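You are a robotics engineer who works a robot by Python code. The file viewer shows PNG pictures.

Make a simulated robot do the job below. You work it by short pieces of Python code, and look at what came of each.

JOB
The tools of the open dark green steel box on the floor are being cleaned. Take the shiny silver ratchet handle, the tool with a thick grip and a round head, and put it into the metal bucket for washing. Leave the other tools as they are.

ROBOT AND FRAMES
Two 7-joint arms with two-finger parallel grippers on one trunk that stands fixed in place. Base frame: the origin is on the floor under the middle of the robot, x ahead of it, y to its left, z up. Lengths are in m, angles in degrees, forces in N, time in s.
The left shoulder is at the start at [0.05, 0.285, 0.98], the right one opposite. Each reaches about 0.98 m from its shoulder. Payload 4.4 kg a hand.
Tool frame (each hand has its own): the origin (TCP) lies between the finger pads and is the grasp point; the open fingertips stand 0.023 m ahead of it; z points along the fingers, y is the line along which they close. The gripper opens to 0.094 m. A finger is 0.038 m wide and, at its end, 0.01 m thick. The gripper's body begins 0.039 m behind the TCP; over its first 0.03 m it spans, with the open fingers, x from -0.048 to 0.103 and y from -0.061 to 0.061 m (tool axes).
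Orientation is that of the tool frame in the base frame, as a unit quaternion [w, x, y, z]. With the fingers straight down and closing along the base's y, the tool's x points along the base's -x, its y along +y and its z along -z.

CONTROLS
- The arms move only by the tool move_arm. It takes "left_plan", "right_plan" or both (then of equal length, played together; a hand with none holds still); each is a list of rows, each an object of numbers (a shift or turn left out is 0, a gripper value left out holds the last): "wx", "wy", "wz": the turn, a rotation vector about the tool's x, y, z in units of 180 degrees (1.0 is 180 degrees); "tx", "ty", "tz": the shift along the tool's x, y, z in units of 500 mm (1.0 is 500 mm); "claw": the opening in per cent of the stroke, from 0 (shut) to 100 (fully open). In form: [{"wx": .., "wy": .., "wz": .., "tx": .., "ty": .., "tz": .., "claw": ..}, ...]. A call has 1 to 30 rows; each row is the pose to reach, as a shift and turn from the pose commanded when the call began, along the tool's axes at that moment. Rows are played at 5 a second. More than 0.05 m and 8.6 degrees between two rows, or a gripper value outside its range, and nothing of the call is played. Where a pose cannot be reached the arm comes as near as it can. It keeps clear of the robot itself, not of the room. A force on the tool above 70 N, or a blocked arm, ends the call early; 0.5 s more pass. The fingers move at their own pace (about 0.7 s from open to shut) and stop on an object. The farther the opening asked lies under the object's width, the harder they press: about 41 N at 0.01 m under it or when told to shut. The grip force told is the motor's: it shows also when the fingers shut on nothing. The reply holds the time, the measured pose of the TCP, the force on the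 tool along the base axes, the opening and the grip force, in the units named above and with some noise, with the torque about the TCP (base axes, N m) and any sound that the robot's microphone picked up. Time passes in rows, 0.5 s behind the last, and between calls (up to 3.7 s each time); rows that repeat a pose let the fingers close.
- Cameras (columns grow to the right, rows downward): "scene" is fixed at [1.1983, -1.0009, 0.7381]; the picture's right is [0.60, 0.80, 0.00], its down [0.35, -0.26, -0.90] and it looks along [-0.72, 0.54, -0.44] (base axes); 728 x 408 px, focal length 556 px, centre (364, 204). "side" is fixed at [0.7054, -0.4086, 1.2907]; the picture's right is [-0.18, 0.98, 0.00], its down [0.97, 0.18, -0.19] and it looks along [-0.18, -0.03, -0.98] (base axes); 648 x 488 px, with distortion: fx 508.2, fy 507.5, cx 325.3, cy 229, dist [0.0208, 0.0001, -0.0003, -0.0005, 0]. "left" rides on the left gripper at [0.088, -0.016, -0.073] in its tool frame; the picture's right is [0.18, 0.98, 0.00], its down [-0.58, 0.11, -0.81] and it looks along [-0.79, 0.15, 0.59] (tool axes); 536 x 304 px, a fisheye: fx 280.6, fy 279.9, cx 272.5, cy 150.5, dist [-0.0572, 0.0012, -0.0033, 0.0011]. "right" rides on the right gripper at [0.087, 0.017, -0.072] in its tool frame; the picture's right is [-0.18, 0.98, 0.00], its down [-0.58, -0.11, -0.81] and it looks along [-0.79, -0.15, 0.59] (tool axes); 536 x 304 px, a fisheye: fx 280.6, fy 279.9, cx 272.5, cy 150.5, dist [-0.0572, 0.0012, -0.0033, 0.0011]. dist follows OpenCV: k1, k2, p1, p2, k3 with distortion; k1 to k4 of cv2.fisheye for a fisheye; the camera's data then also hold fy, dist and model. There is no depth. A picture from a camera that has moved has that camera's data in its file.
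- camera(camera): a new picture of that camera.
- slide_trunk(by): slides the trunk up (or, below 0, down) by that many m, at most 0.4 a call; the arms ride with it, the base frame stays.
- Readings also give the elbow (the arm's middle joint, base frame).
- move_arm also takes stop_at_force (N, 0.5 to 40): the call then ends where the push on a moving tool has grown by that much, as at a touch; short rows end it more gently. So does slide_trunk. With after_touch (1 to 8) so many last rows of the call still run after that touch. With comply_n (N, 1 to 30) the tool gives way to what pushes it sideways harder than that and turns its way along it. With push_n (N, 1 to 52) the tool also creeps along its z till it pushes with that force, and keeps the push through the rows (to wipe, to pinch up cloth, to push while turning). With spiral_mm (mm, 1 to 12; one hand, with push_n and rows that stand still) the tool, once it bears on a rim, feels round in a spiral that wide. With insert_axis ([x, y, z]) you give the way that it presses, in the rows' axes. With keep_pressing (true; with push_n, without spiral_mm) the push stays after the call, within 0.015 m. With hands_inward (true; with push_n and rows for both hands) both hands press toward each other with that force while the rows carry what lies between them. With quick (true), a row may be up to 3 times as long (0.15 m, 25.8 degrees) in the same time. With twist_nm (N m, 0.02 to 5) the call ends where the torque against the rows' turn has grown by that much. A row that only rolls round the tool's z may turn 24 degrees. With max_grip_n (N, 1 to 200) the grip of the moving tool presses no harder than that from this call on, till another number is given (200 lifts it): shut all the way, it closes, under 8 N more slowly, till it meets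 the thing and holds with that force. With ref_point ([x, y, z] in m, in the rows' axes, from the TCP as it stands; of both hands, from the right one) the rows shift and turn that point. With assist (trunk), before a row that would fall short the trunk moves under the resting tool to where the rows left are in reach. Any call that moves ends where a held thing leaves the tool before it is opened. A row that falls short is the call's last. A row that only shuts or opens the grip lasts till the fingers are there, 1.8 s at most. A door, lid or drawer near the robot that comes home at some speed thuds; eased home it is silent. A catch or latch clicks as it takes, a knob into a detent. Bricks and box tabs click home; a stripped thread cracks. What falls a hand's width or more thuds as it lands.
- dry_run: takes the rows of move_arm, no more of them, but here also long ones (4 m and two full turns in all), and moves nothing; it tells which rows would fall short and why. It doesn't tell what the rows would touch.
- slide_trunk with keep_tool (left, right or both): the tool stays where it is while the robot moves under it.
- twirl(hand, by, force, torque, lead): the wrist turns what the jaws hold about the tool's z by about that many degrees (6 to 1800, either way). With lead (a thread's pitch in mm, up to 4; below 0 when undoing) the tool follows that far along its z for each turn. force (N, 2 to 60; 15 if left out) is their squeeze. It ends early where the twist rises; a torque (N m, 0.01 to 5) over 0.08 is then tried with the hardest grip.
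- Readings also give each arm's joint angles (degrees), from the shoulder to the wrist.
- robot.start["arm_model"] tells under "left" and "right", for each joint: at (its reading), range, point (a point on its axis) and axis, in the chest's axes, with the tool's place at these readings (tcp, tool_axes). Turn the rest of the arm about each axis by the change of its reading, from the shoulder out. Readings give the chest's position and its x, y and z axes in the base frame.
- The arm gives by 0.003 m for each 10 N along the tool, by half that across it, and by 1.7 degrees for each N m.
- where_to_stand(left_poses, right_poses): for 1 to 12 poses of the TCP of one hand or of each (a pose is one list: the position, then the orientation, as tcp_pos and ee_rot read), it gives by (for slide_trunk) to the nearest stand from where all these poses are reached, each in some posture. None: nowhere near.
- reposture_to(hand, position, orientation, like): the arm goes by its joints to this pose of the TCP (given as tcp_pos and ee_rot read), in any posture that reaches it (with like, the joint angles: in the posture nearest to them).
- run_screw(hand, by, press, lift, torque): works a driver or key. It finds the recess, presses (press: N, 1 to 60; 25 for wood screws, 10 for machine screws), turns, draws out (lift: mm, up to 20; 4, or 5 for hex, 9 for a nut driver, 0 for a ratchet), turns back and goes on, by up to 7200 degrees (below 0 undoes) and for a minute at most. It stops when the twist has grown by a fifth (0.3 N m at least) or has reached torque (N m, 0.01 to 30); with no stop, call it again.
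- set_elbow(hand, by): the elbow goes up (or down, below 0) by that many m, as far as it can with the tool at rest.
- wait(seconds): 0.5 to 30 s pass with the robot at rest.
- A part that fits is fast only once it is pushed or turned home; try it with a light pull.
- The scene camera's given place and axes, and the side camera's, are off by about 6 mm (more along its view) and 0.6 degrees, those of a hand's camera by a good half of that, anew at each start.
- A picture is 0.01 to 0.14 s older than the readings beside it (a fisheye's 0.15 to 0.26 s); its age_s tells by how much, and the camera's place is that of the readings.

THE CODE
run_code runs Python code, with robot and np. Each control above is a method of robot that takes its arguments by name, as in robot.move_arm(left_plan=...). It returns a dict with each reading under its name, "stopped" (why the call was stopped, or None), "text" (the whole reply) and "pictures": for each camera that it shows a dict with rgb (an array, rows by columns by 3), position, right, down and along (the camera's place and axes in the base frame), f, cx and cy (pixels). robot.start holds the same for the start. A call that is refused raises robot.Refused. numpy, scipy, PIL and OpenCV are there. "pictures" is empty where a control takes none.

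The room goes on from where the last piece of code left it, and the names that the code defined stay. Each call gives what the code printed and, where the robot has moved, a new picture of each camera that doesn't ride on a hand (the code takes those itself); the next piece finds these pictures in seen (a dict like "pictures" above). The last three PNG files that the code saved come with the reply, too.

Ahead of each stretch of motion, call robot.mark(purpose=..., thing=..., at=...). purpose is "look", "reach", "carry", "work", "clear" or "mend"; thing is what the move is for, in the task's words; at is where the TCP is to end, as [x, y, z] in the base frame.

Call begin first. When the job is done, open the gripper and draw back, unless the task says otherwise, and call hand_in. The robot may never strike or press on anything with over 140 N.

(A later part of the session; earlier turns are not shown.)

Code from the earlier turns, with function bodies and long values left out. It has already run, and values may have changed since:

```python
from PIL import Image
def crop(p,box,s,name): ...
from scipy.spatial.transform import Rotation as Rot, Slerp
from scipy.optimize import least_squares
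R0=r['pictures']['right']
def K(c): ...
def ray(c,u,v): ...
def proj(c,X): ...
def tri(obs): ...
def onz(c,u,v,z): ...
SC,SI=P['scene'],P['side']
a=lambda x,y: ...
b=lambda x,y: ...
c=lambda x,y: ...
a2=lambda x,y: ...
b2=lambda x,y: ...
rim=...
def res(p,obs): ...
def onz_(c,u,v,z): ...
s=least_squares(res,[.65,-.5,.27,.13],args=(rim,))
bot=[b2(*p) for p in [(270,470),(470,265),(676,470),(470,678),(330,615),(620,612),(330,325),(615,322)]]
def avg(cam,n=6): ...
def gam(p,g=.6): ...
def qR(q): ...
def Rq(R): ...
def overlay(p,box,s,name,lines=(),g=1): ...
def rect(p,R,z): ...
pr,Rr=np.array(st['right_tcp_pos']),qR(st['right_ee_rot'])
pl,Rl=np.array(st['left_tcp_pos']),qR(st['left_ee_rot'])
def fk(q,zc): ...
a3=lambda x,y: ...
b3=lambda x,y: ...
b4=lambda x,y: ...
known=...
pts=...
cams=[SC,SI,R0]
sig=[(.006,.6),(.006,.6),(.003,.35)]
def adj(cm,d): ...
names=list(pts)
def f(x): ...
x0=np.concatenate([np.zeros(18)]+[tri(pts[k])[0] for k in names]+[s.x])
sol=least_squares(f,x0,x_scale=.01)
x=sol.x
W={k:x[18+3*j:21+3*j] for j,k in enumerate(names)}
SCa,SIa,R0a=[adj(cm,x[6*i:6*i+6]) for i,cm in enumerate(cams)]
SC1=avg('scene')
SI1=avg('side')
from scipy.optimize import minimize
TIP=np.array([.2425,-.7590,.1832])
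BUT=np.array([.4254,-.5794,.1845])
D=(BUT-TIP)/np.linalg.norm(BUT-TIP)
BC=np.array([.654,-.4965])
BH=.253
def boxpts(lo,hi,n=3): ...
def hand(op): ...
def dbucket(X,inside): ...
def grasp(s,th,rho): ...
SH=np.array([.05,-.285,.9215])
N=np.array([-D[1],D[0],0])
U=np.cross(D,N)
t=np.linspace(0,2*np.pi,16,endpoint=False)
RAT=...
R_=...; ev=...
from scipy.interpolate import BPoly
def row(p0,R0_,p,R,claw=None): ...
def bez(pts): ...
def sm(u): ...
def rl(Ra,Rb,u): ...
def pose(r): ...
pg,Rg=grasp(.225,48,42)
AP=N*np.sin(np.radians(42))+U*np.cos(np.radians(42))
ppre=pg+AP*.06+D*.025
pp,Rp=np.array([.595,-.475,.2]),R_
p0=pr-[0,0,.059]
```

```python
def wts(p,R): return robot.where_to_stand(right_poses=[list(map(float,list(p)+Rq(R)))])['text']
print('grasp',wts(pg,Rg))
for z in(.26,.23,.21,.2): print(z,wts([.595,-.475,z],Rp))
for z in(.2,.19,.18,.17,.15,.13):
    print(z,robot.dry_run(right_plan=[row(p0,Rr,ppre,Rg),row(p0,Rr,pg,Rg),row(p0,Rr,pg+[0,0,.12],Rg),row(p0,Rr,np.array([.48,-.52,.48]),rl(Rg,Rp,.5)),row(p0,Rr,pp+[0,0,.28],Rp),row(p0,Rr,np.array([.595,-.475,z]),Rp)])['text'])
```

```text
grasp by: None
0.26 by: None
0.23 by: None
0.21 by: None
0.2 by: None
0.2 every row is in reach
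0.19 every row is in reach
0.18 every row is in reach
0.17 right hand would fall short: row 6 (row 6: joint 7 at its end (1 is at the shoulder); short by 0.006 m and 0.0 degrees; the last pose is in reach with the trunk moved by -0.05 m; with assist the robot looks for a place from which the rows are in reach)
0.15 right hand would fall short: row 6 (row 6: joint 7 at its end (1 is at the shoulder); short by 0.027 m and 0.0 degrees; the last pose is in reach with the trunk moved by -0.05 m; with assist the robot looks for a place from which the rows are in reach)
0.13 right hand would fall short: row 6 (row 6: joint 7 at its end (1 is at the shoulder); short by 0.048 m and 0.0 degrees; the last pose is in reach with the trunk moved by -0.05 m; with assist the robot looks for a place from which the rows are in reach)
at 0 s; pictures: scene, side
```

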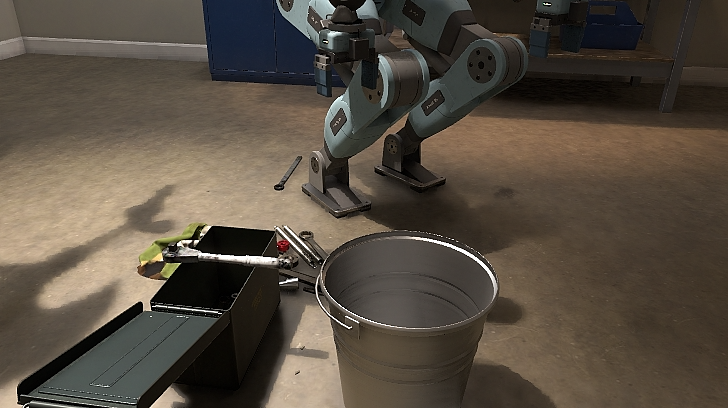

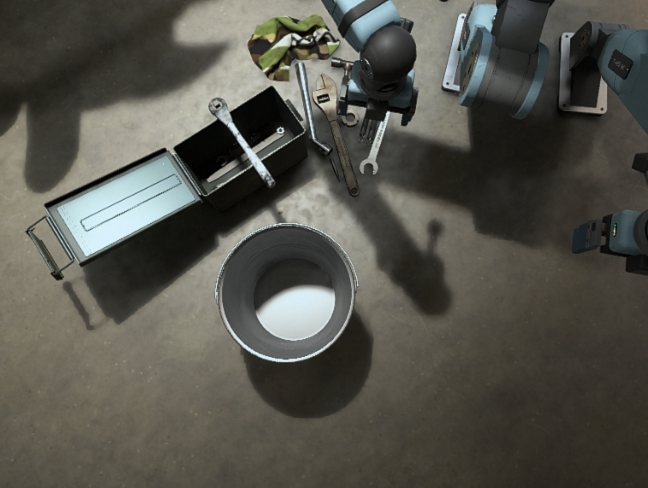

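```python
robot.mark(purpose='reach',thing='shiny silver ratchet handle',at=[float(v) for v in pg])
r=robot.slide_trunk(by=-0.059);print(r['text'])
p0,R0_=pose(r)
TH,RHO=50,42
pg,Rg=grasp(.225,TH,RHO);ppre=pg+AP*.055+D*.02
for yaw in(130,145,160):
    Rp=Rot.from_euler('z',yaw,degrees=True)*Rr
    print(yaw,robot.dry_run(right_plan=[row(p0,R0_,ppre,Rg),row(p0,R0_,pg,Rg),row(p0,R0_,pg+[0,0,.12],Rg),row(p0,R0_,np.array([.48,-.52,.48]),rl(Rg,Rp,.5)),row(p0,R0_,pp+[0,0,.28],Rp),row(p0,R0_,pp-[0,0,.012],Rp)])['text'])
B=bez([p0,p0+[.02,-.07,-.04],ppre+AP*.06+D*.02,ppre]);n=13
path=[(B(sm(i/n)),rl(R0_,Rg,sm(i/n))) for i in range(1,n+1)]
for p,R in path:
    H=p+R.apply(hand(.07));print(p.round(3),dbucket(H,False).min().round(3),H[:,2].min().round(3),np.linalg.norm(H[:,None]-RAT[None],axis=2).min().round(3))
```

```text
clock: 1.3
left_tcp_pos: [0.5109, -0.0049, 0.4888]
left_ee_rot: [0.0, -0.001, 1.0, 0.0]
left_wrist_force: [0.7, -0.7, 0.4]
left_wrist_torque: [0.02, 0.04, -0.05]
left_opening: 0.0944
left_grasp_force: 0.0
left_joint angles: [52.1, 14.6, -80.4, 90.0, 53.5, -88.7, 72.7]
left_elbow: [0.3759, 0.3735, 0.6691]
right_tcp_pos: [0.33, -0.3901, 0.4269]
right_ee_rot: [0.0, -0.001, 1.0, 0.0]
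right_wrist_force: [0.1, 0.2, -0.6]
right_wrist_torque: [0.01, 0.01, -0.01]
right_opening: 0.0939
right_grasp_force: 0.1
right_joint angles: [-5.5, 61.0, -34.7, 119.7, 43.1, -74.9, 44.1]
right_elbow: [0.047, -0.6494, 0.7056]
trunk travel left (down, up): [0.0, 0.563]
chest position: [-0.0004, -0.0005, 0.9206]
chest axes: [[1.0, 0.0, 0.0], [0.0, 1.0, 0.0], [0.0, 0.0, 1.0]]
130 every row is in reach
145 every row is in reach
160 every row is in reach
[ 0.331 -0.394  0.425] 0.221 0.401 0.26
[ 0.334 -0.403  0.418] 0.214 0.392 0.25
[ 0.338 -0.418  0.407] 0.202 0.377 0.234
[ 0.344 -0.436  0.39 ] 0.187 0.356 0.211
[ 0.351 -0.456  0.368] 0.168 0.329 0.184
[ 0.359 -0.476  0.342] 0.148 0.299 0.155
[ 0.367 -0.496  0.314] 0.118 0.268 0.123
[ 0.374 -0.514  0.288] 0.093 0.239 0.094
[ 0.38  -0.53   0.265] 0.074 0.214 0.07
[ 0.385 -0.543  0.247] 0.06 0.196 0.052
[ 0.389 -0.553  0.235] 0.05 0.183 0.041
[ 0.391 -0.559  0.228] 0.047 0.176 0.037
[ 0.391 -0.561  0.225] 0.046 0.173 0.036
at 1 s; pictures: scene, side
```

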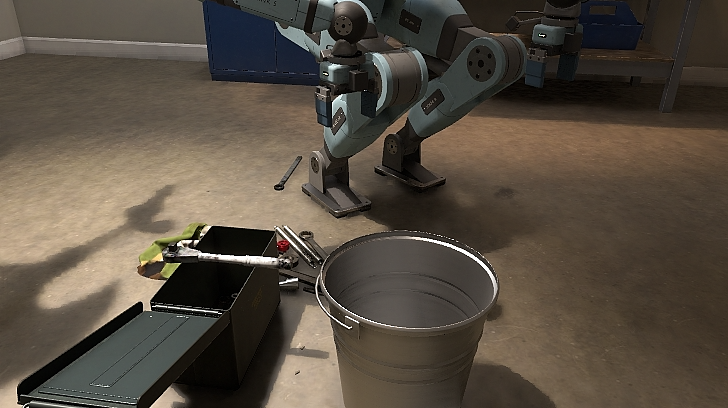

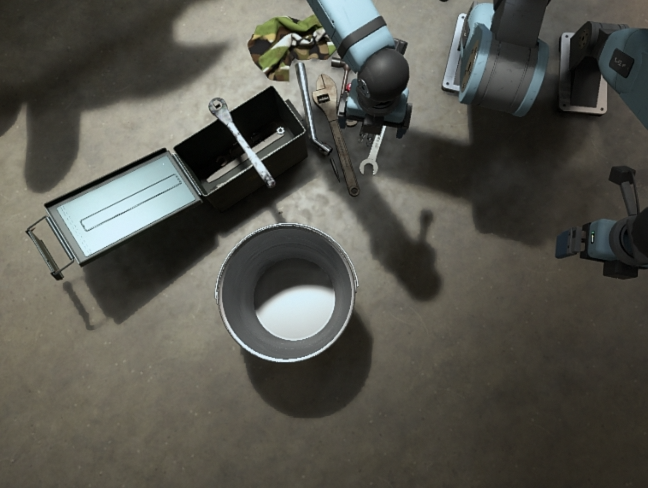

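```python
cmd=[p0,R0_]
def go(path,claws=None,**kw):
    rows=[row(cmd[0],cmd[1],p,R,None if claws is None else claws[i]) for i,(p,R) in enumerate(path)]
    r=robot.move_arm(right_plan=rows,**kw)
    cmd[:]=path[-1] if not r['stopped'] else pose(r)
    print('\n'.join(l for l in r['text'].split('\n') if not l.startswith(('left','chest axes'))))
    p,R=pose(r);print('stopped',r['stopped'],'err',(p-path[-1][0]).round(4),np.degrees((R.inv()*path[-1][1]).magnitude()).round(2))
    return r
robot.mark(purpose='reach',thing='shiny silver ratchet handle',at=[float(v) for v in pg])
r=go(path,[100-35*sm(i/n) for i in range(1,n+1)])
R1=avg('right',4)
overlay(R1,(0,0,536,304),2,'a.png',[[TIP+D*s_ for s_ in np.linspace(.1,.256,12)],[pg,BUT],[W['fr']+(W['nr']-W['fr'])*u for u in np.linspace(.2,1,20)]],.8)
```

```text
clock: 4.5
right_tcp_pos: [0.3902, -0.5611, 0.2236]
right_ee_rot: [-0.239, -0.18, 0.841, -0.451]
right_wrist_force: [-0.3, -0.5, 0.0]
right_wrist_torque: [0.03, -0.01, -0.04]
right_opening: 0.0601
right_grasp_force: 0.1
right_joint angles: [19.1, 36.2, -62.9, 56.9, 7.6, -93.0, 16.8]
right_elbow: [0.1738, -0.5193, 0.5937]
right joints allow a turn about the tool's z of: [180.0, -200.0]
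trunk travel left (down, up): [0.0, 0.563]
chest position: [-0.0004, -0.0005, 0.9206]
stopped None err [-0.0012  0.0001 -0.0017] 0.32
at 5 s; pictures: scene, side, a.png
```

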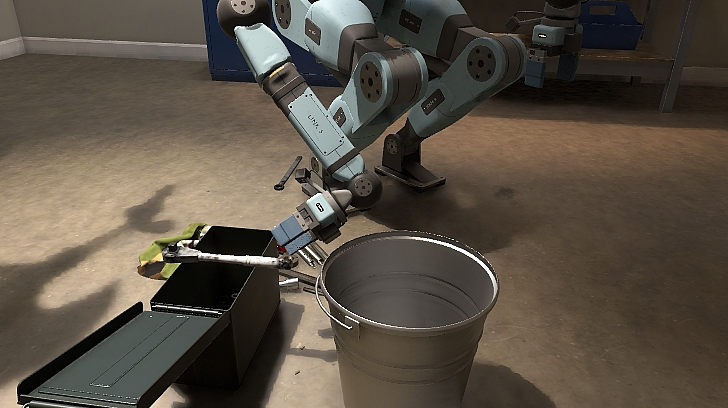

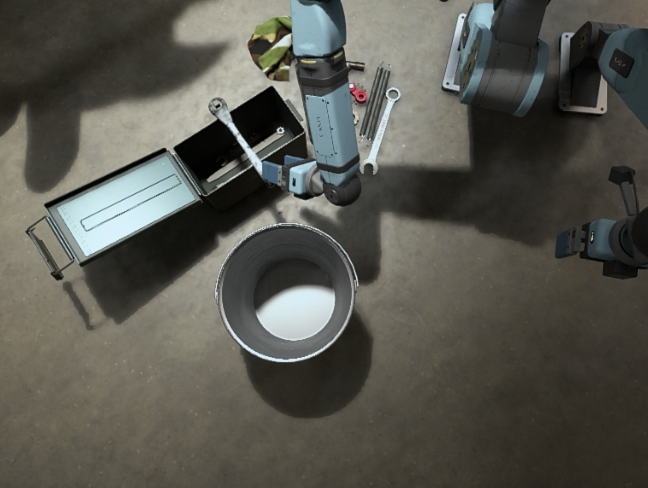

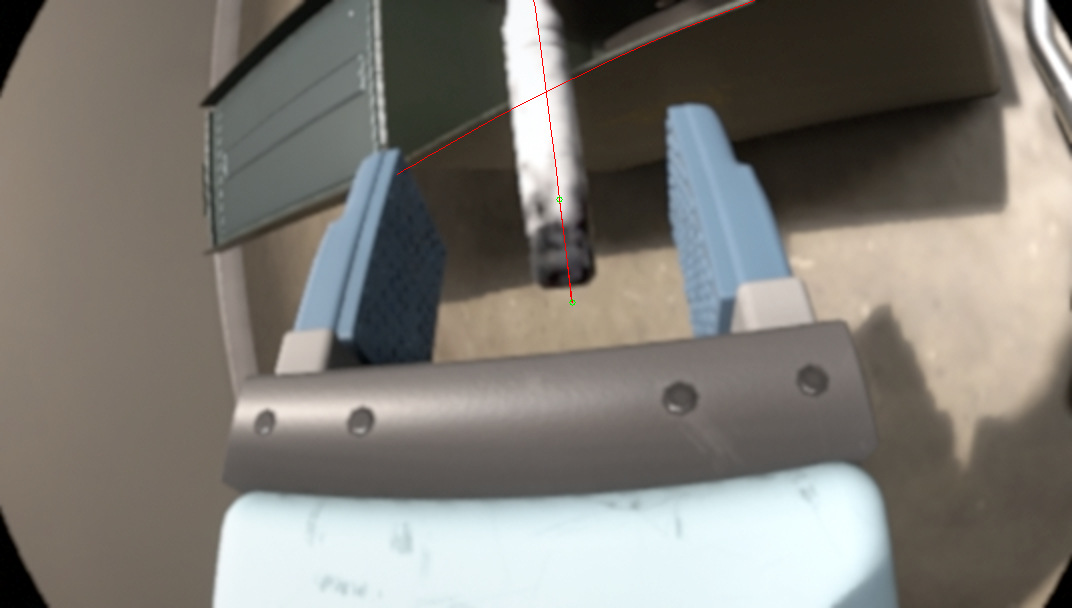

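```python
p1,R1_=pose(r)
def fingers(p,R,op): return [p+R.apply([[.019,sg*op/2,-.02],[.019,sg*op/2,.023],[-.019,sg*op/2,.023],[-.019,sg*op/2,-.02]]) for sg in(1,-1)]
ax=[TIP+D*s_ for s_ in np.linspace(0,.256,12)]
overlay(R1,(130,0,420,200),4,'a.png',fingers(p1,R1_,.06)+fingers(pg,Rg,.06)+[ax[5:],[pg,BUT]],.8)
overlay(dict(SCa,rgb=seen['scene']['rgb']),(230,160,400,300),6,'b.png',fingers(p1,R1_,.06)+[ax,[pg,BUT]],.8)
overlay(dict(SIa,rgb=seen['side']['rgb']),(220,120,380,250),6,'c.png',fingers(p1,R1_,.06)+[ax,[pg,BUT]],.8)
print(tri([(R1,282,140),(SCa,*a(805,318)[1:]),(SIa,*b(514,684)[1:])]))
```

```text
(array([ 0.4235, -0.5819,  0.1851]), [0.0037, 0.0013, 0.0027])
at 5 s; pictures: a.png, b.png, c.png
```

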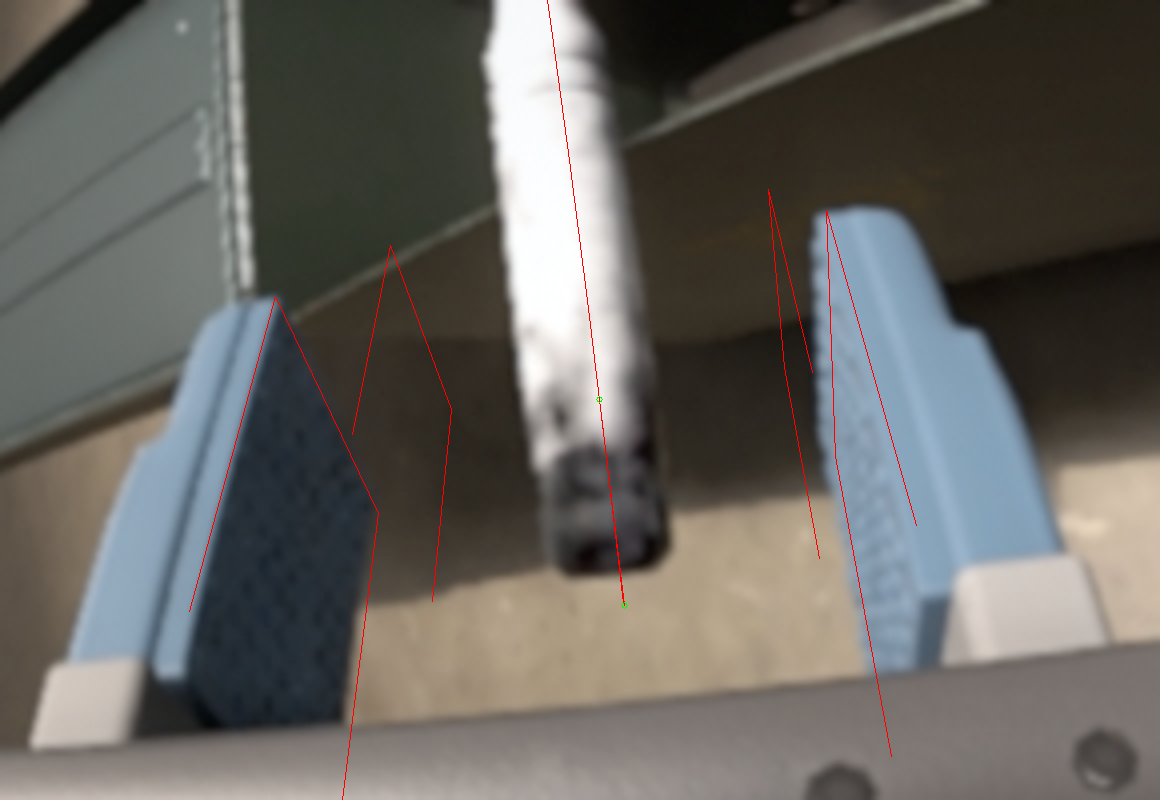

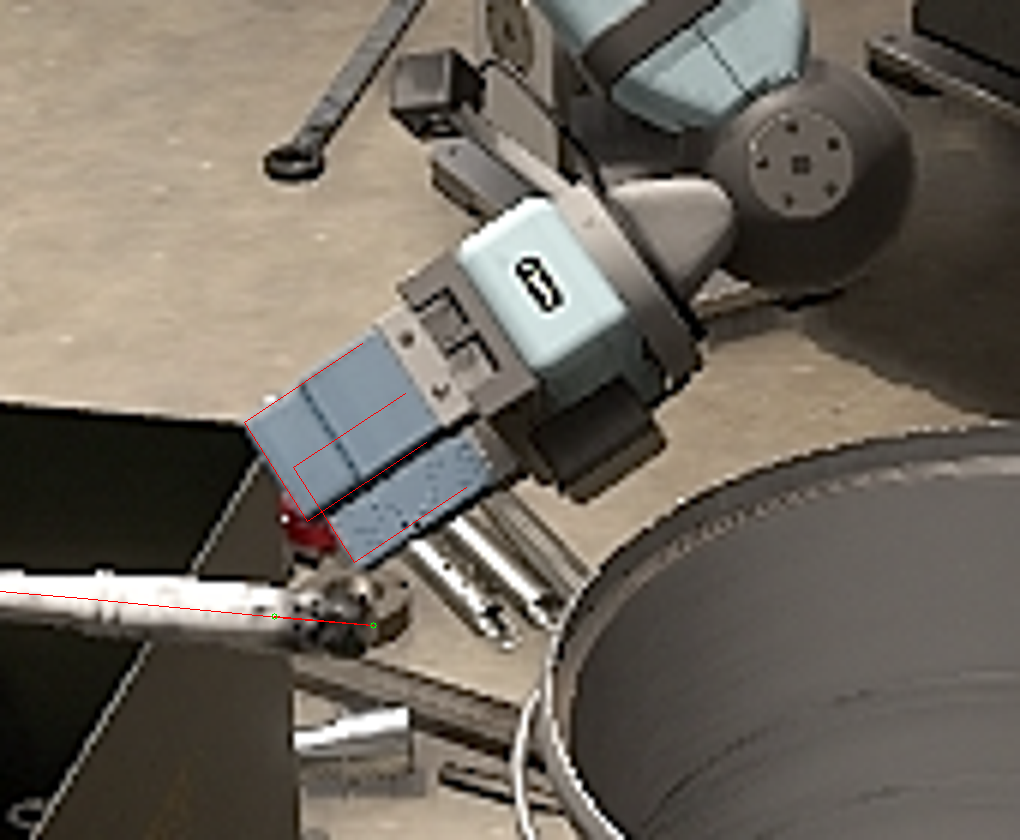

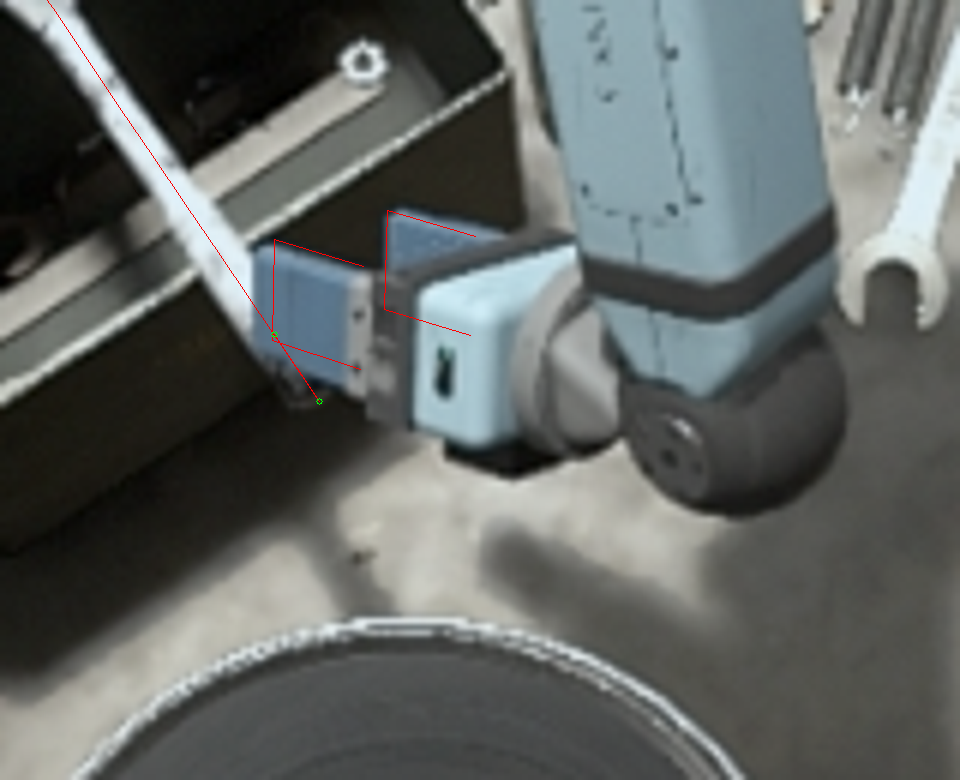

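```python
pg2=TIP+D*.2235+[.001,0,.001]
robot.mark(purpose='reach',thing='shiny silver ratchet handle',at=[float(v) for v in pg2])
pa=cmd[0].copy()
r=go([(pa+(pg2-pa)*sm(i/5),Rg) for i in range(1,6)],[65,62,58,54,50])
if not r['stopped'] and np.linalg.norm(r['right_wrist_force'])<4:
    r=go([(pg2,Rg)],[0])
R2=avg('right',3)
overlay(R2,(0,0,536,304),2,'a.png',[],.8)
S2=avg('scene',2)
overlay(dict(SCa,rgb=S2['rgb']),(150,170,400,310),5,'b.png',[ax],.8)
```

```text
clock: 6.0
right_tcp_pos: [0.4031, -0.6015, 0.1849]
right_ee_rot: [-0.241, -0.179, 0.841, -0.451]
right_wrist_force: [0.3, 0.9, -0.1]
right_wrist_torque: [-0.02, 0.01, 0.0]
right_opening: 0.0471
right_grasp_force: 0.0
right_joint angles: [22.2, 30.1, -63.0, 38.2, 6.5, -81.3, 14.5]
right_elbow: [0.1987, -0.4786, 0.5801]
right joints allow a turn about the tool's z of: [170.0, -200.0]
trunk travel left (down, up): [0.0, 0.563]
chest position: [-0.0004, -0.0005, 0.9206]
stopped None err [ 0.0001  0.0009 -0.0004] 0.28
clock: 6.7
right_tcp_pos: [0.403, -0.6016, 0.185]
right_ee_rot: [-0.241, -0.177, 0.841, -0.45]
right_wrist_force: [0.5, 0.0, 0.0]
right_mean force: [0.19, 0.02, -0.02]
right_wrist_torque: [0.0, -0.01, -0.01]
right_opening: 0.0197
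right_grasp_force: 41.1
right_joint angles: [22.2, 30.1, -63.0, 38.2, 6.4, -81.3, 14.5]
right_elbow: [0.1974, -0.4815, 0.5781]
right joints allow a turn about the tool's z of: [170.0, -200.0]
trunk travel left (down, up): [0.0, 0.563]
chest position: [-0.0004, -0.0005, 0.9206]
stopped None err [ 0.      0.0008 -0.0003] 0.35
at 7 s; pictures: scene, side, a.png, b.png
```

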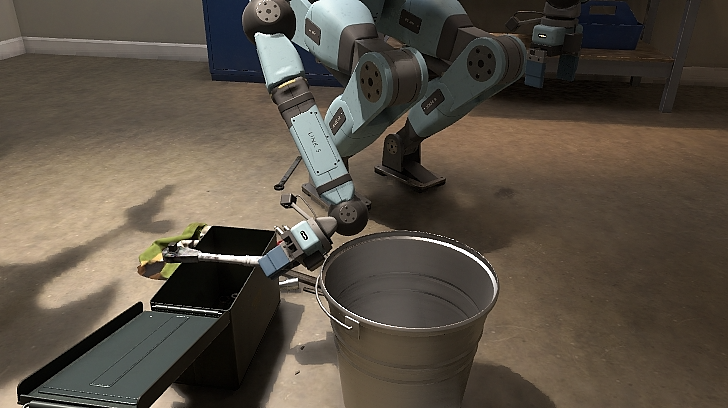

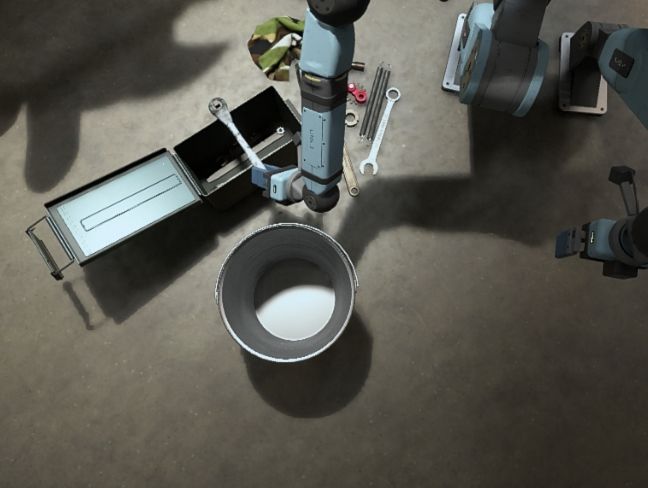

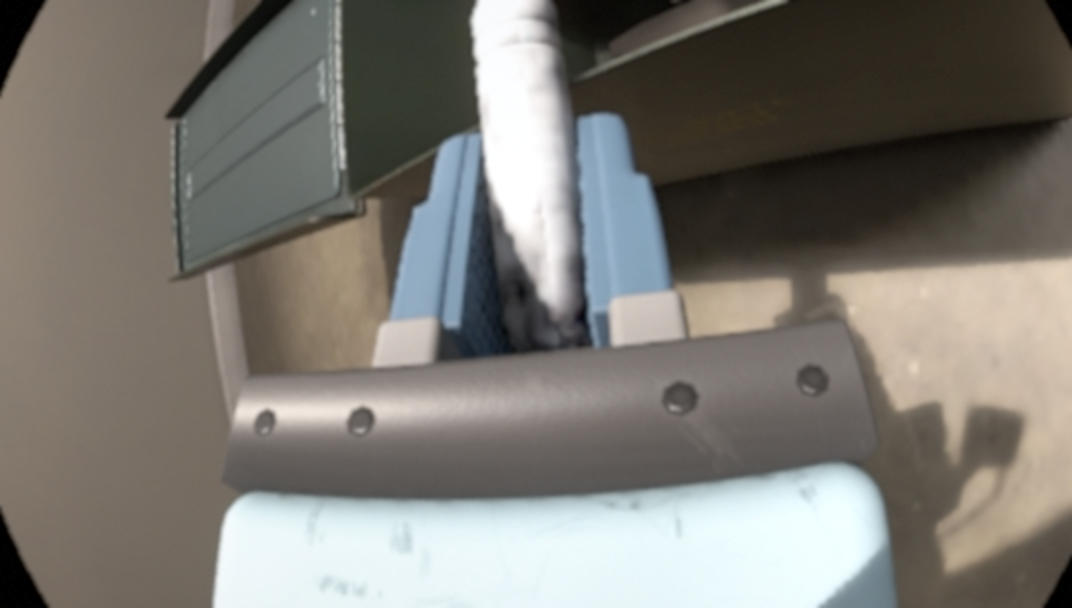

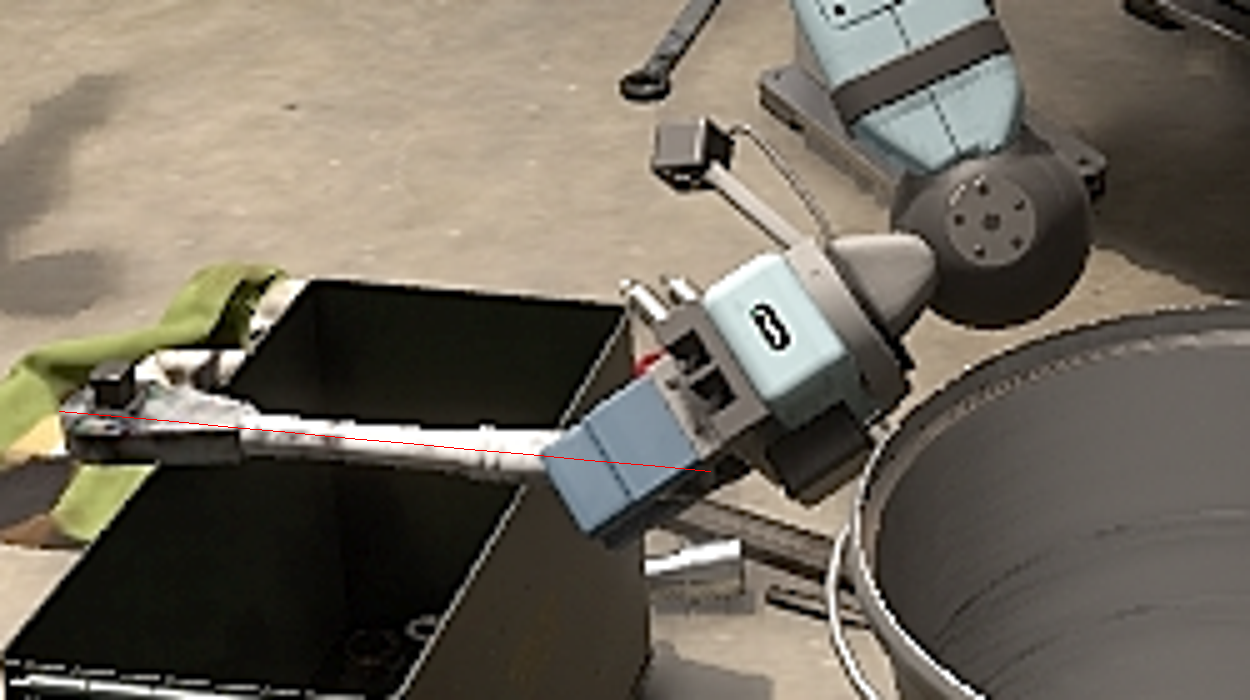

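```python
pG,RG=pose(r);LOC=RG.inv().apply(RAT-pG);AXL=RG.inv().apply(np.array(ax)-pG)
path=[(pg2+np.array([0,0,.07])*sm(i/5),Rg) for i in range(1,6)]
cl=[dbucket(p+R.apply(hand(.02)),False).min().round(3) for p,R in path];print(cl)
assert min(cl)>.02
robot.mark(purpose='carry',thing='shiny silver ratchet handle',at=[.595,-.475,.2])
r=go(path)
p,R=pose(r)
S2=avg('scene',2);R3=avg('right',2);I2=avg('side',2)
overlay(R3,(0,0,536,304),2,'a.png',[p+R.apply(AXL[5:])],.8)
overlay(dict(SCa,rgb=S2['rgb']),(140,140,400,310),5,'b.png',[p+R.apply(AXL)],.8)
overlay(dict(SIa,rgb=I2['rgb']),(180,60,380,250),5,'c.png',[p+R.apply(AXL)],.8)
```

```text
[np.float64(0.028), np.float64(0.034), np.float64(0.039), np.float64(0.044), np.float64(0.048)]
clock: 8.2
right_tcp_pos: [0.4017, -0.602, 0.2549]
right_ee_rot: [-0.24, -0.178, 0.843, -0.448]
right_wrist_force: [-0.6, 0.1, -3.9]
right_wrist_torque: [0.26, -0.13, -0.12]
right_opening: 0.0192
right_grasp_force: 40.9
right_joint angles: [20.0, 41.3, -62.2, 60.5, 9.8, -92.6, 14.2]
right_elbow: [0.1741, -0.5495, 0.6126]
right joints allow a turn about the tool's z of: [180.0, -200.0]
trunk travel left (down, up): [0.0, 0.563]
chest position: [0.001, -0.0006, 0.9215]
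stopped None err [-0.0013  0.0004 -0.0004] 0.26
at 8 s; pictures: scene, side, a.png, b.png, c.png
```

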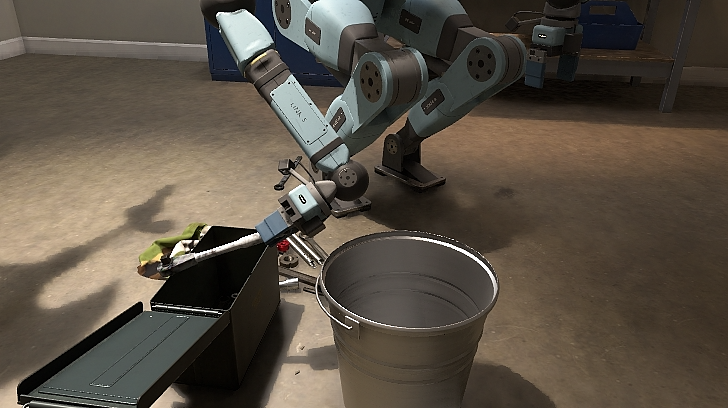

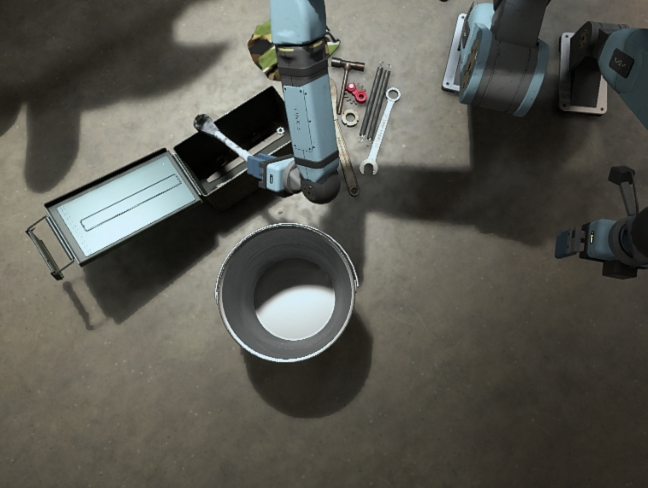

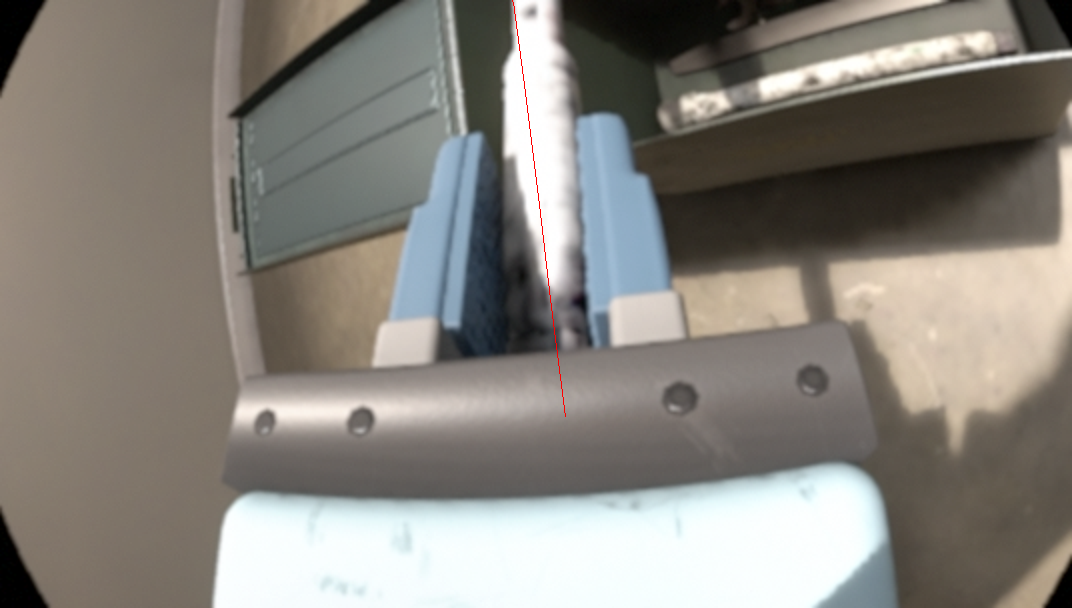

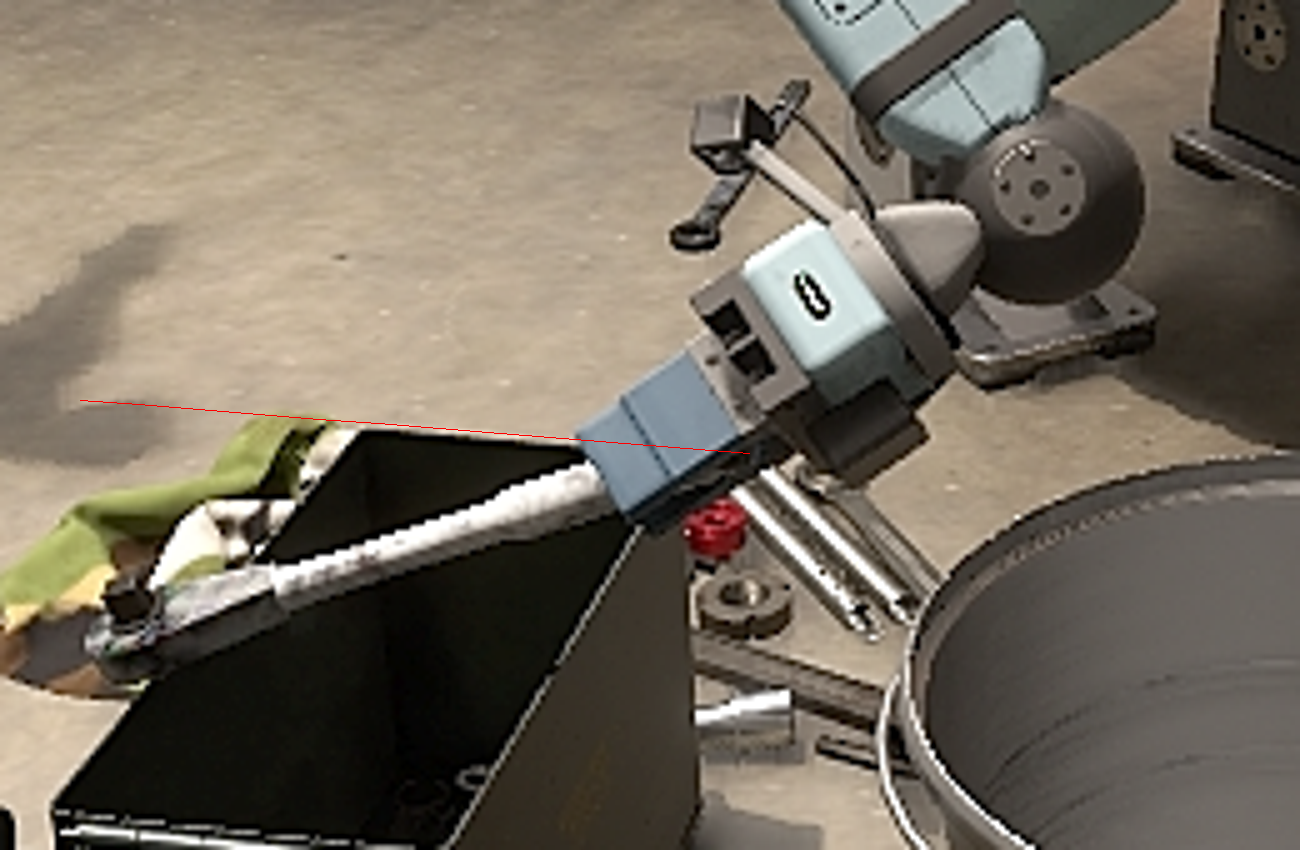

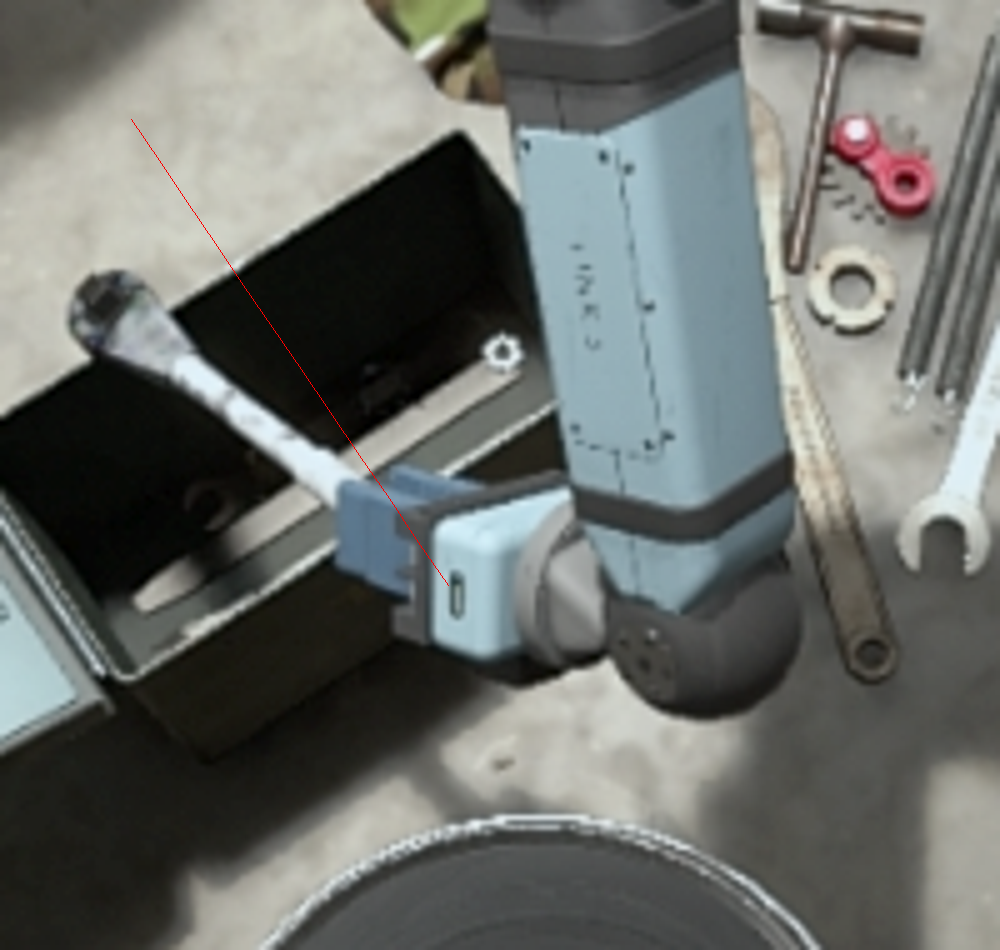

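```python
def px(cam,box,s): return lambda x,y:(cam,box[0]+(x+.5)/s-.5,box[1]+(y+.5)/s-.5)
A_=px(SCa,(140,140),5);B_=px(SIa,(180,60),5);C_=px(R3,(0,0),2)
p,R=pose(r)
for k,o in dict(neck=[A_(280,588),B_(183,366)],drive=[A_(124,585),B_(100,296)],tip=[A_(88,648),B_(78,287)],step=[A_(500,513),C_(540,68)]).items():
    X,e=tri(o);l=R.inv().apply(X-p);print(k,X,e,l.round(4),np.linalg.norm(l).round(4),np.degrees(np.arctan2(l[0],l[2])).round(1))
def onplane(o_,p,R):
    o,d=ray(*o_);y=R.apply([0,1,0]);return R.inv().apply(o+d*((p-o)@y)/(d@y)-p).round(4)
print('plane',[onplane(o,p,R) for o in(A_(88,648),A_(280,588),A_(500,513),A_(595,484),C_(540,68))])
print('before',onplane(px(SCa,(150,170),5)(480,447),pG,RG),onplane(px(R2,(0,0),2)(514,15),pG,RG))
print('torque tool',R.inv().apply(r['right_wrist_torque']),R.inv().apply(r['right_wrist_force']))
```

```text
neck [ 0.3323 -0.7252  0.204 ] [0.0011, 0.0011] [0.0388 0.0038 0.1451] 0.1503 15.0
drive [ 0.3065 -0.7703  0.2073] [0.0012, 0.0012] [ 0.0657 -0.0093  0.1878] 0.1991 19.3
tip [ 0.2969 -0.7866  0.1829] [0.0019, 0.0019] [0.0612 0.0033 0.2156] 0.2242 15.8
step [ 0.3754 -0.655   0.2313] [0.0008, 0.0008] [0.0128 0.001  0.0624] 0.0637 11.6
plane [array([0.0581, 0.    , 0.2132]), array([0.0362, 0.    , 0.1435]), array([ 0.0132, -0.    ,  0.0626]), array([0.0023, 0.    , 0.0284]), array([0.006 , 0.    , 0.0731])]
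before [0.0369 0.     0.0436] [0.0373 0.     0.0434]
torque tool [-0.27020234 -0.12313541  0.10357782] [-1.71427261  2.97334408  1.94948568]
at 8 s; pictures: none, as the robot has not moved
```

```python
dl=np.array([np.sin(np.radians(17.2)),0,np.cos(np.radians(17.2))]);tipl=np.array([.060,.001,.2145])
Rpiv=Rot.from_rotvec([0,np.radians(17.2-40),0])
LOC2=Rpiv.apply(LOC-AXL[0])+tipl;AXL2=Rpiv.apply(AXL-AXL[0])+tipl
hl=tipl-dl*.03
def ori(az,sl,roll):
    az,sl=np.radians([az,sl]);d=np.array([np.cos(az)*np.cos(sl),np.sin(az)*np.cos(sl),-np.sin(sl)])
    y=np.array([-np.cos(az)*np.sin(sl),-np.sin(az)*np.sin(sl),-np.cos(sl)]);yl=np.array([0,1.,0])
    return Rot.from_rotvec(d*np.radians(roll))*Rot.from_matrix(np.c_[d,y,np.cross(d,y)]@np.c_[dl,yl,np.cross(dl,yl)].T)
d0=cmd[1].apply(dl);az0=np.degrees(np.arctan2(d0[1],d0[0]));sl0=np.degrees(np.arcsin(-d0[2]))
ro0=np.degrees((cmd[1]*ori(az0,sl0,0).inv()).as_rotvec()@d0);h0=cmd[0]+cmd[1].apply(hl)
print(az0,sl0,ro0,h0)
def byhead(h,az,sl,ro=0): R=ori(az,sl,ro);return np.array(h)-R.apply(hl),R
def report(path,op=.02):
    prev=cmd
    for p,R in path:
        H=p+R.apply(hand(op));Q=p+R.apply(LOC2)
        def db(X): return np.maximum(dbucket(X,False),dbucket(X,True)).min().round(3)
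        tq=R.inv().apply(np.cross(R.apply(dl*.11),[0,0,-5.7]))
        print(p.round(3),'step',np.linalg.norm(p-prev[0]).round(3),np.degrees((R.inv()*prev[1]).magnitude()).round(1),'hand',db(H),'rat',db(Q),'low',Q[:,2].min().round(3),'reach',np.linalg.norm(p+R.apply([0,0,-.162])-SH).round(3),'tq',tq.round(2));prev=(p,R)
def dry(path): print(robot.dry_run(right_plan=[row(cmd[0],cmd[1],p,R) for p,R in path])['text'])
n=14
path=[byhead(h0+np.array([0,0,.016*sm(u/.5)+.075*sm((u-.4)/.6)]),az0+10*sm(u),sl0+(58-sl0)*sm(u),ro0*(1-sm(u/.72))) for u in np.arange(1,n+1)/n]
report(path);dry(path)
AZ=-20;e=np.array([np.cos(np.radians(AZ)),np.sin(np.radians(AZ)),0]);B0=np.r_[BC,0]
more=[byhead([.5,-.68,.31],-65,60),byhead(B0+e*.06+[0,0,.31],AZ,60),byhead(B0+e*.06+[0,0,.035],AZ,60)]
report(more);dry(path+more)
```

```text
-119.78763703191565 17.016771783243303 -45.59240722191212 [ 0.31528152 -0.76276751  0.1941095 ]
[ 0.402 -0.603  0.258] step 0.003 1.4 hand 0.051 rat 0.094 low 0.176 reach 0.726 tq [-0.41 -0.42  0.13]
[ 0.4   -0.604  0.265] step 0.008 3.7 hand 0.059 rat 0.097 low 0.178 reach 0.716 tq [-0.43 -0.39  0.13]
[ 0.396 -0.605  0.276] step 0.011 5.5 hand 0.069 rat 0.104 low 0.179 reach 0.701 tq [-0.45 -0.34  0.14]
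[ 0.392 -0.608  0.289] step 0.014 6.7 hand 0.082 rat 0.113 low 0.181 reach 0.683 tq [-0.47 -0.28  0.15]
[ 0.386 -0.611  0.303] step 0.015 7.4 hand 0.097 rat 0.126 low 0.182 reach 0.664 tq [-0.48 -0.21  0.15]
[ 0.38  -0.616  0.317] step 0.016 7.5 hand 0.112 rat 0.141 low 0.183 reach 0.645 tq [-0.48 -0.15  0.15]
[ 0.374 -0.623  0.335] step 0.019 7.1 hand 0.126 rat 0.159 low 0.187 reach 0.624 tq [-0.47 -0.09  0.14]
[ 0.367 -0.63   0.355] step 0.022 6.3 hand 0.146 rat 0.181 low 0.196 reach 0.603 tq [-0.44 -0.04  0.14]
[ 0.361 -0.638  0.377] step 0.024 5.1 hand 0.169 rat 0.204 low 0.207 reach 0.581 tq [-0.42 -0.01  0.13]
[ 0.355 -0.646  0.398] step 0.024 3.9 hand 0.194 rat 0.225 low 0.22 reach 0.562 tq [-0.39 -0.    0.12]
[ 0.351 -0.653  0.418] step 0.022 3.4 hand 0.217 rat 0.237 low 0.233 reach 0.546 tq [-0.36 -0.    0.11]
[ 0.347 -0.66   0.434] step 0.018 2.6 hand 0.236 rat 0.248 low 0.244 reach 0.534 tq [-0.34 -0.    0.1 ]
[ 0.345 -0.664  0.445] step 0.012 1.7 hand 0.248 rat 0.255 low 0.251 reach 0.527 tq [-0.32  0.    0.1 ]
[ 0.344 -0.665  0.449] step 0.004 0.6 hand 0.251 rat 0.258 low 0.254 reach 0.525 tq [-0.32 -0.    0.1 ]
every row is in reach
[ 0.454 -0.596  0.477] step 0.228 58.5 hand 0.207 rat 0.093 low 0.279 reach 0.522 tq [-0.3   0.    0.09]
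[ 0.619 -0.49   0.477] step 0.196 45.0 hand 0.209 rat 0.058 low 0.279 reach 0.613 tq [-0.3   0.    0.09]
[ 0.619 -0.49   0.202] step 0.275 0.0 hand -0.01 rat 0.016 low 0.004 reach 0.789 tq [-0.3   0.    0.09]
every row is in reach
at 8 s; pictures: scene, side
```

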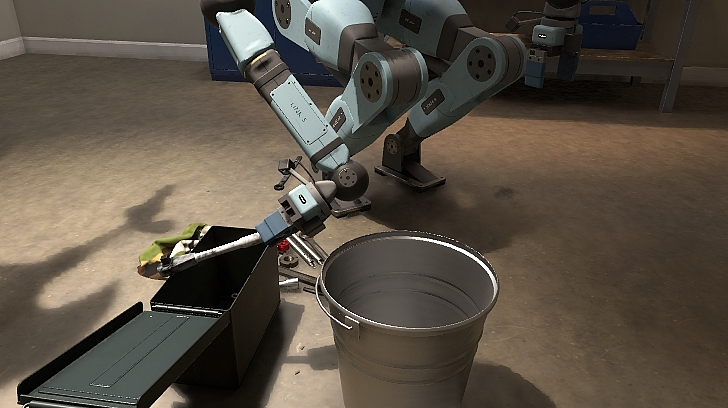

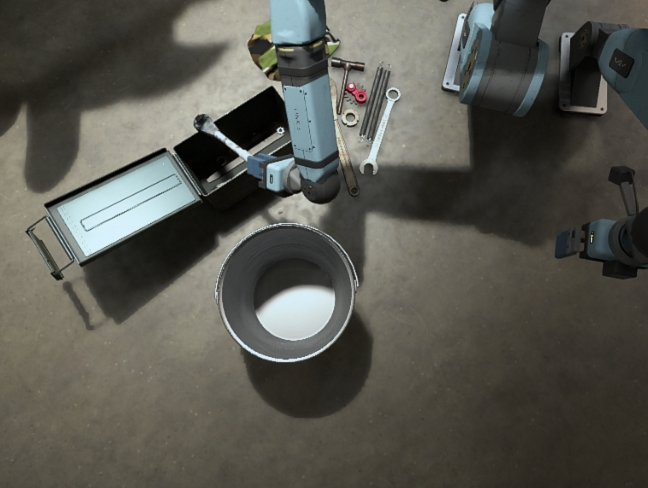

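```python
q=robot.camera(camera='right');print(q['text']);print(q.keys())
R4=avg('right',3)
Image.fromarray(np.hstack([x['rgb'][0:200,200:340] for x in(R2,R3,R4)])).resize((1260,600),Image.BICUBIC).save('a.png')
```

```text
taken
dict_keys(['stopped', 'text', 'taken', 'pictures'])
at 8 s; pictures: a.png
```

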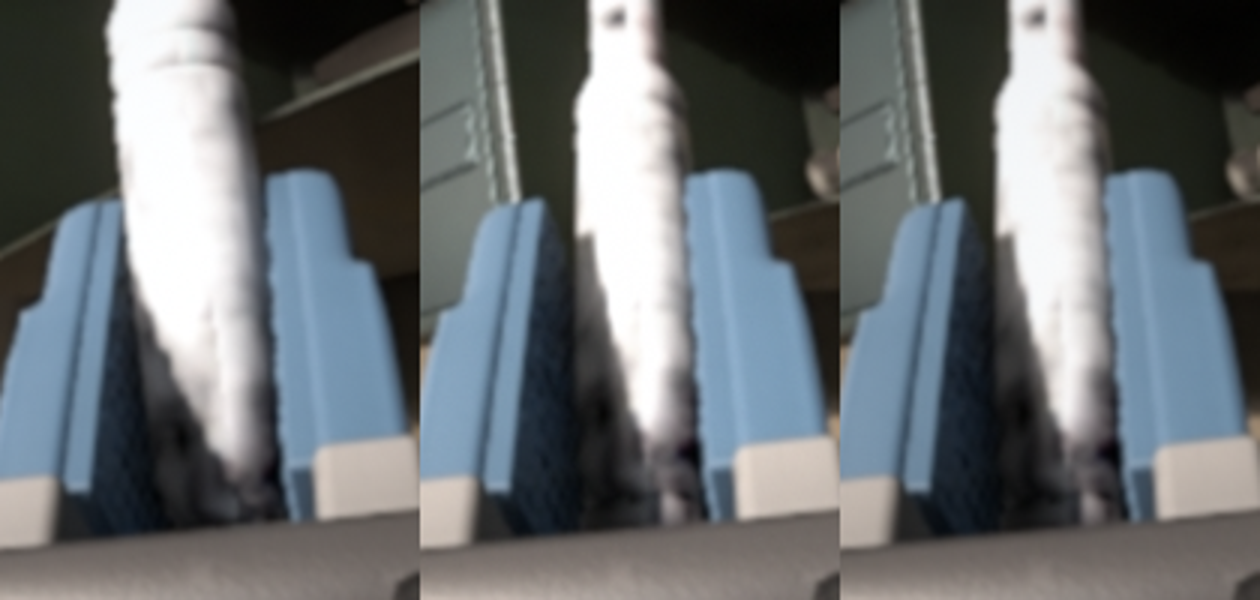

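```python
n=12
path=[byhead(h0+np.array([0,0,.014*sm(u/.55)+.04*sm((u-.45)/.55)]),az0+8*sm(u),sl0+(46-sl0)*sm(u),ro0*(1-sm(u/.8))) for u in np.arange(1,n+1)/n]
report(path)
robot.mark(purpose='carry',thing='shiny silver ratchet handle',at=[.63,-.49,.22])
r=go(path)
def look(bs=(140,60,420,310),bi=(150,30,380,250),s=4):
    global S2,R3,I2
    p,R=pose(r);S2=avg('scene',2);R3=avg('right',2);I2=avg('side',2)
    overlay(R3,(0,0,536,304),2,'a.png',[p+R.apply(AXL2[5:])],.8)
    overlay(dict(SCa,rgb=S2['rgb']),bs,s,'b.png',[p+R.apply(AXL2)],.8)
    overlay(dict(SIa,rgb=I2['rgb']),bi,s,'c.png',[p+R.apply(AXL2)],.8)
    print('tool torque, force',R.inv().apply(r['right_wrist_torque']).round(2),R.inv().apply(r['right_wrist_force']).round(1))
look()
```

```text
[ 0.402 -0.603  0.258] step 0.003 1.5 hand 0.051 rat 0.094 low 0.176 reach 0.726 tq [-0.41 -0.42  0.13]
[ 0.4   -0.603  0.265] step 0.007 3.9 hand 0.059 rat 0.097 low 0.178 reach 0.716 tq [-0.43 -0.38  0.13]
[ 0.396 -0.605  0.275] step 0.011 5.8 hand 0.068 rat 0.103 low 0.179 reach 0.702 tq [-0.46 -0.33  0.14]
[ 0.392 -0.607  0.287] step 0.013 7.0 hand 0.08 rat 0.112 low 0.18 reach 0.686 tq [-0.48 -0.27  0.15]
[ 0.387 -0.61   0.299] step 0.014 7.5 hand 0.094 rat 0.123 low 0.181 reach 0.669 tq [-0.49 -0.2   0.15]
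[ 0.381 -0.614  0.312] step 0.014 7.4 hand 0.107 rat 0.136 low 0.182 reach 0.652 tq [-0.49 -0.13  0.15]
[ 0.376 -0.618  0.326] step 0.016 6.8 hand 0.117 rat 0.151 low 0.186 reach 0.635 tq [-0.49 -0.07  0.15]
[ 0.37  -0.623  0.343] step 0.018 5.5 hand 0.131 rat 0.168 low 0.193 reach 0.617 tq [-0.47 -0.03  0.14]
[ 0.366 -0.628  0.359] step 0.018 3.8 hand 0.148 rat 0.184 low 0.202 reach 0.599 tq [-0.45 -0.    0.14]
[ 0.362 -0.633  0.374] step 0.015 2.4 hand 0.163 rat 0.199 low 0.21 reach 0.585 tq [-0.43 -0.    0.13]
[ 0.36  -0.636  0.384] step 0.011 1.6 hand 0.174 rat 0.209 low 0.216 reach 0.575 tq [-0.42 -0.    0.13]
[ 0.359 -0.637  0.387] step 0.004 0.6 hand 0.178 rat 0.213 low 0.218 reach 0.571 tq [-0.42  0.    0.13]
clock: 11.1
right_tcp_pos: [0.3581, -0.6372, 0.3865]
right_ee_rot: [0.068, 0.117, 0.912, -0.387]
right_wrist_force: [-0.7, 0.0, -4.2]
right_wrist_torque: [0.37, -0.09, 0.02]
right_opening: 0.0192
right_grasp_force: 41.2
right_joint angles: [1.1, 66.3, -45.3, 97.4, 13.2, -82.4, 60.1]
right_elbow: [0.0656, -0.6624, 0.7394]
right joints allow a turn about the tool's z of: [160.0, -250.0]
trunk travel left (down, up): [0.0, 0.563]
chest position: [0.001, -0.0007, 0.9216]
stopped None err [-0.0009 -0.0003 -0.0009] 0.44
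tool torque, force [-0.38  0.02  0.06] [1.6 2.7 2.9]
at 11 s; pictures: scene, side, a.png, b.png, c.png
```

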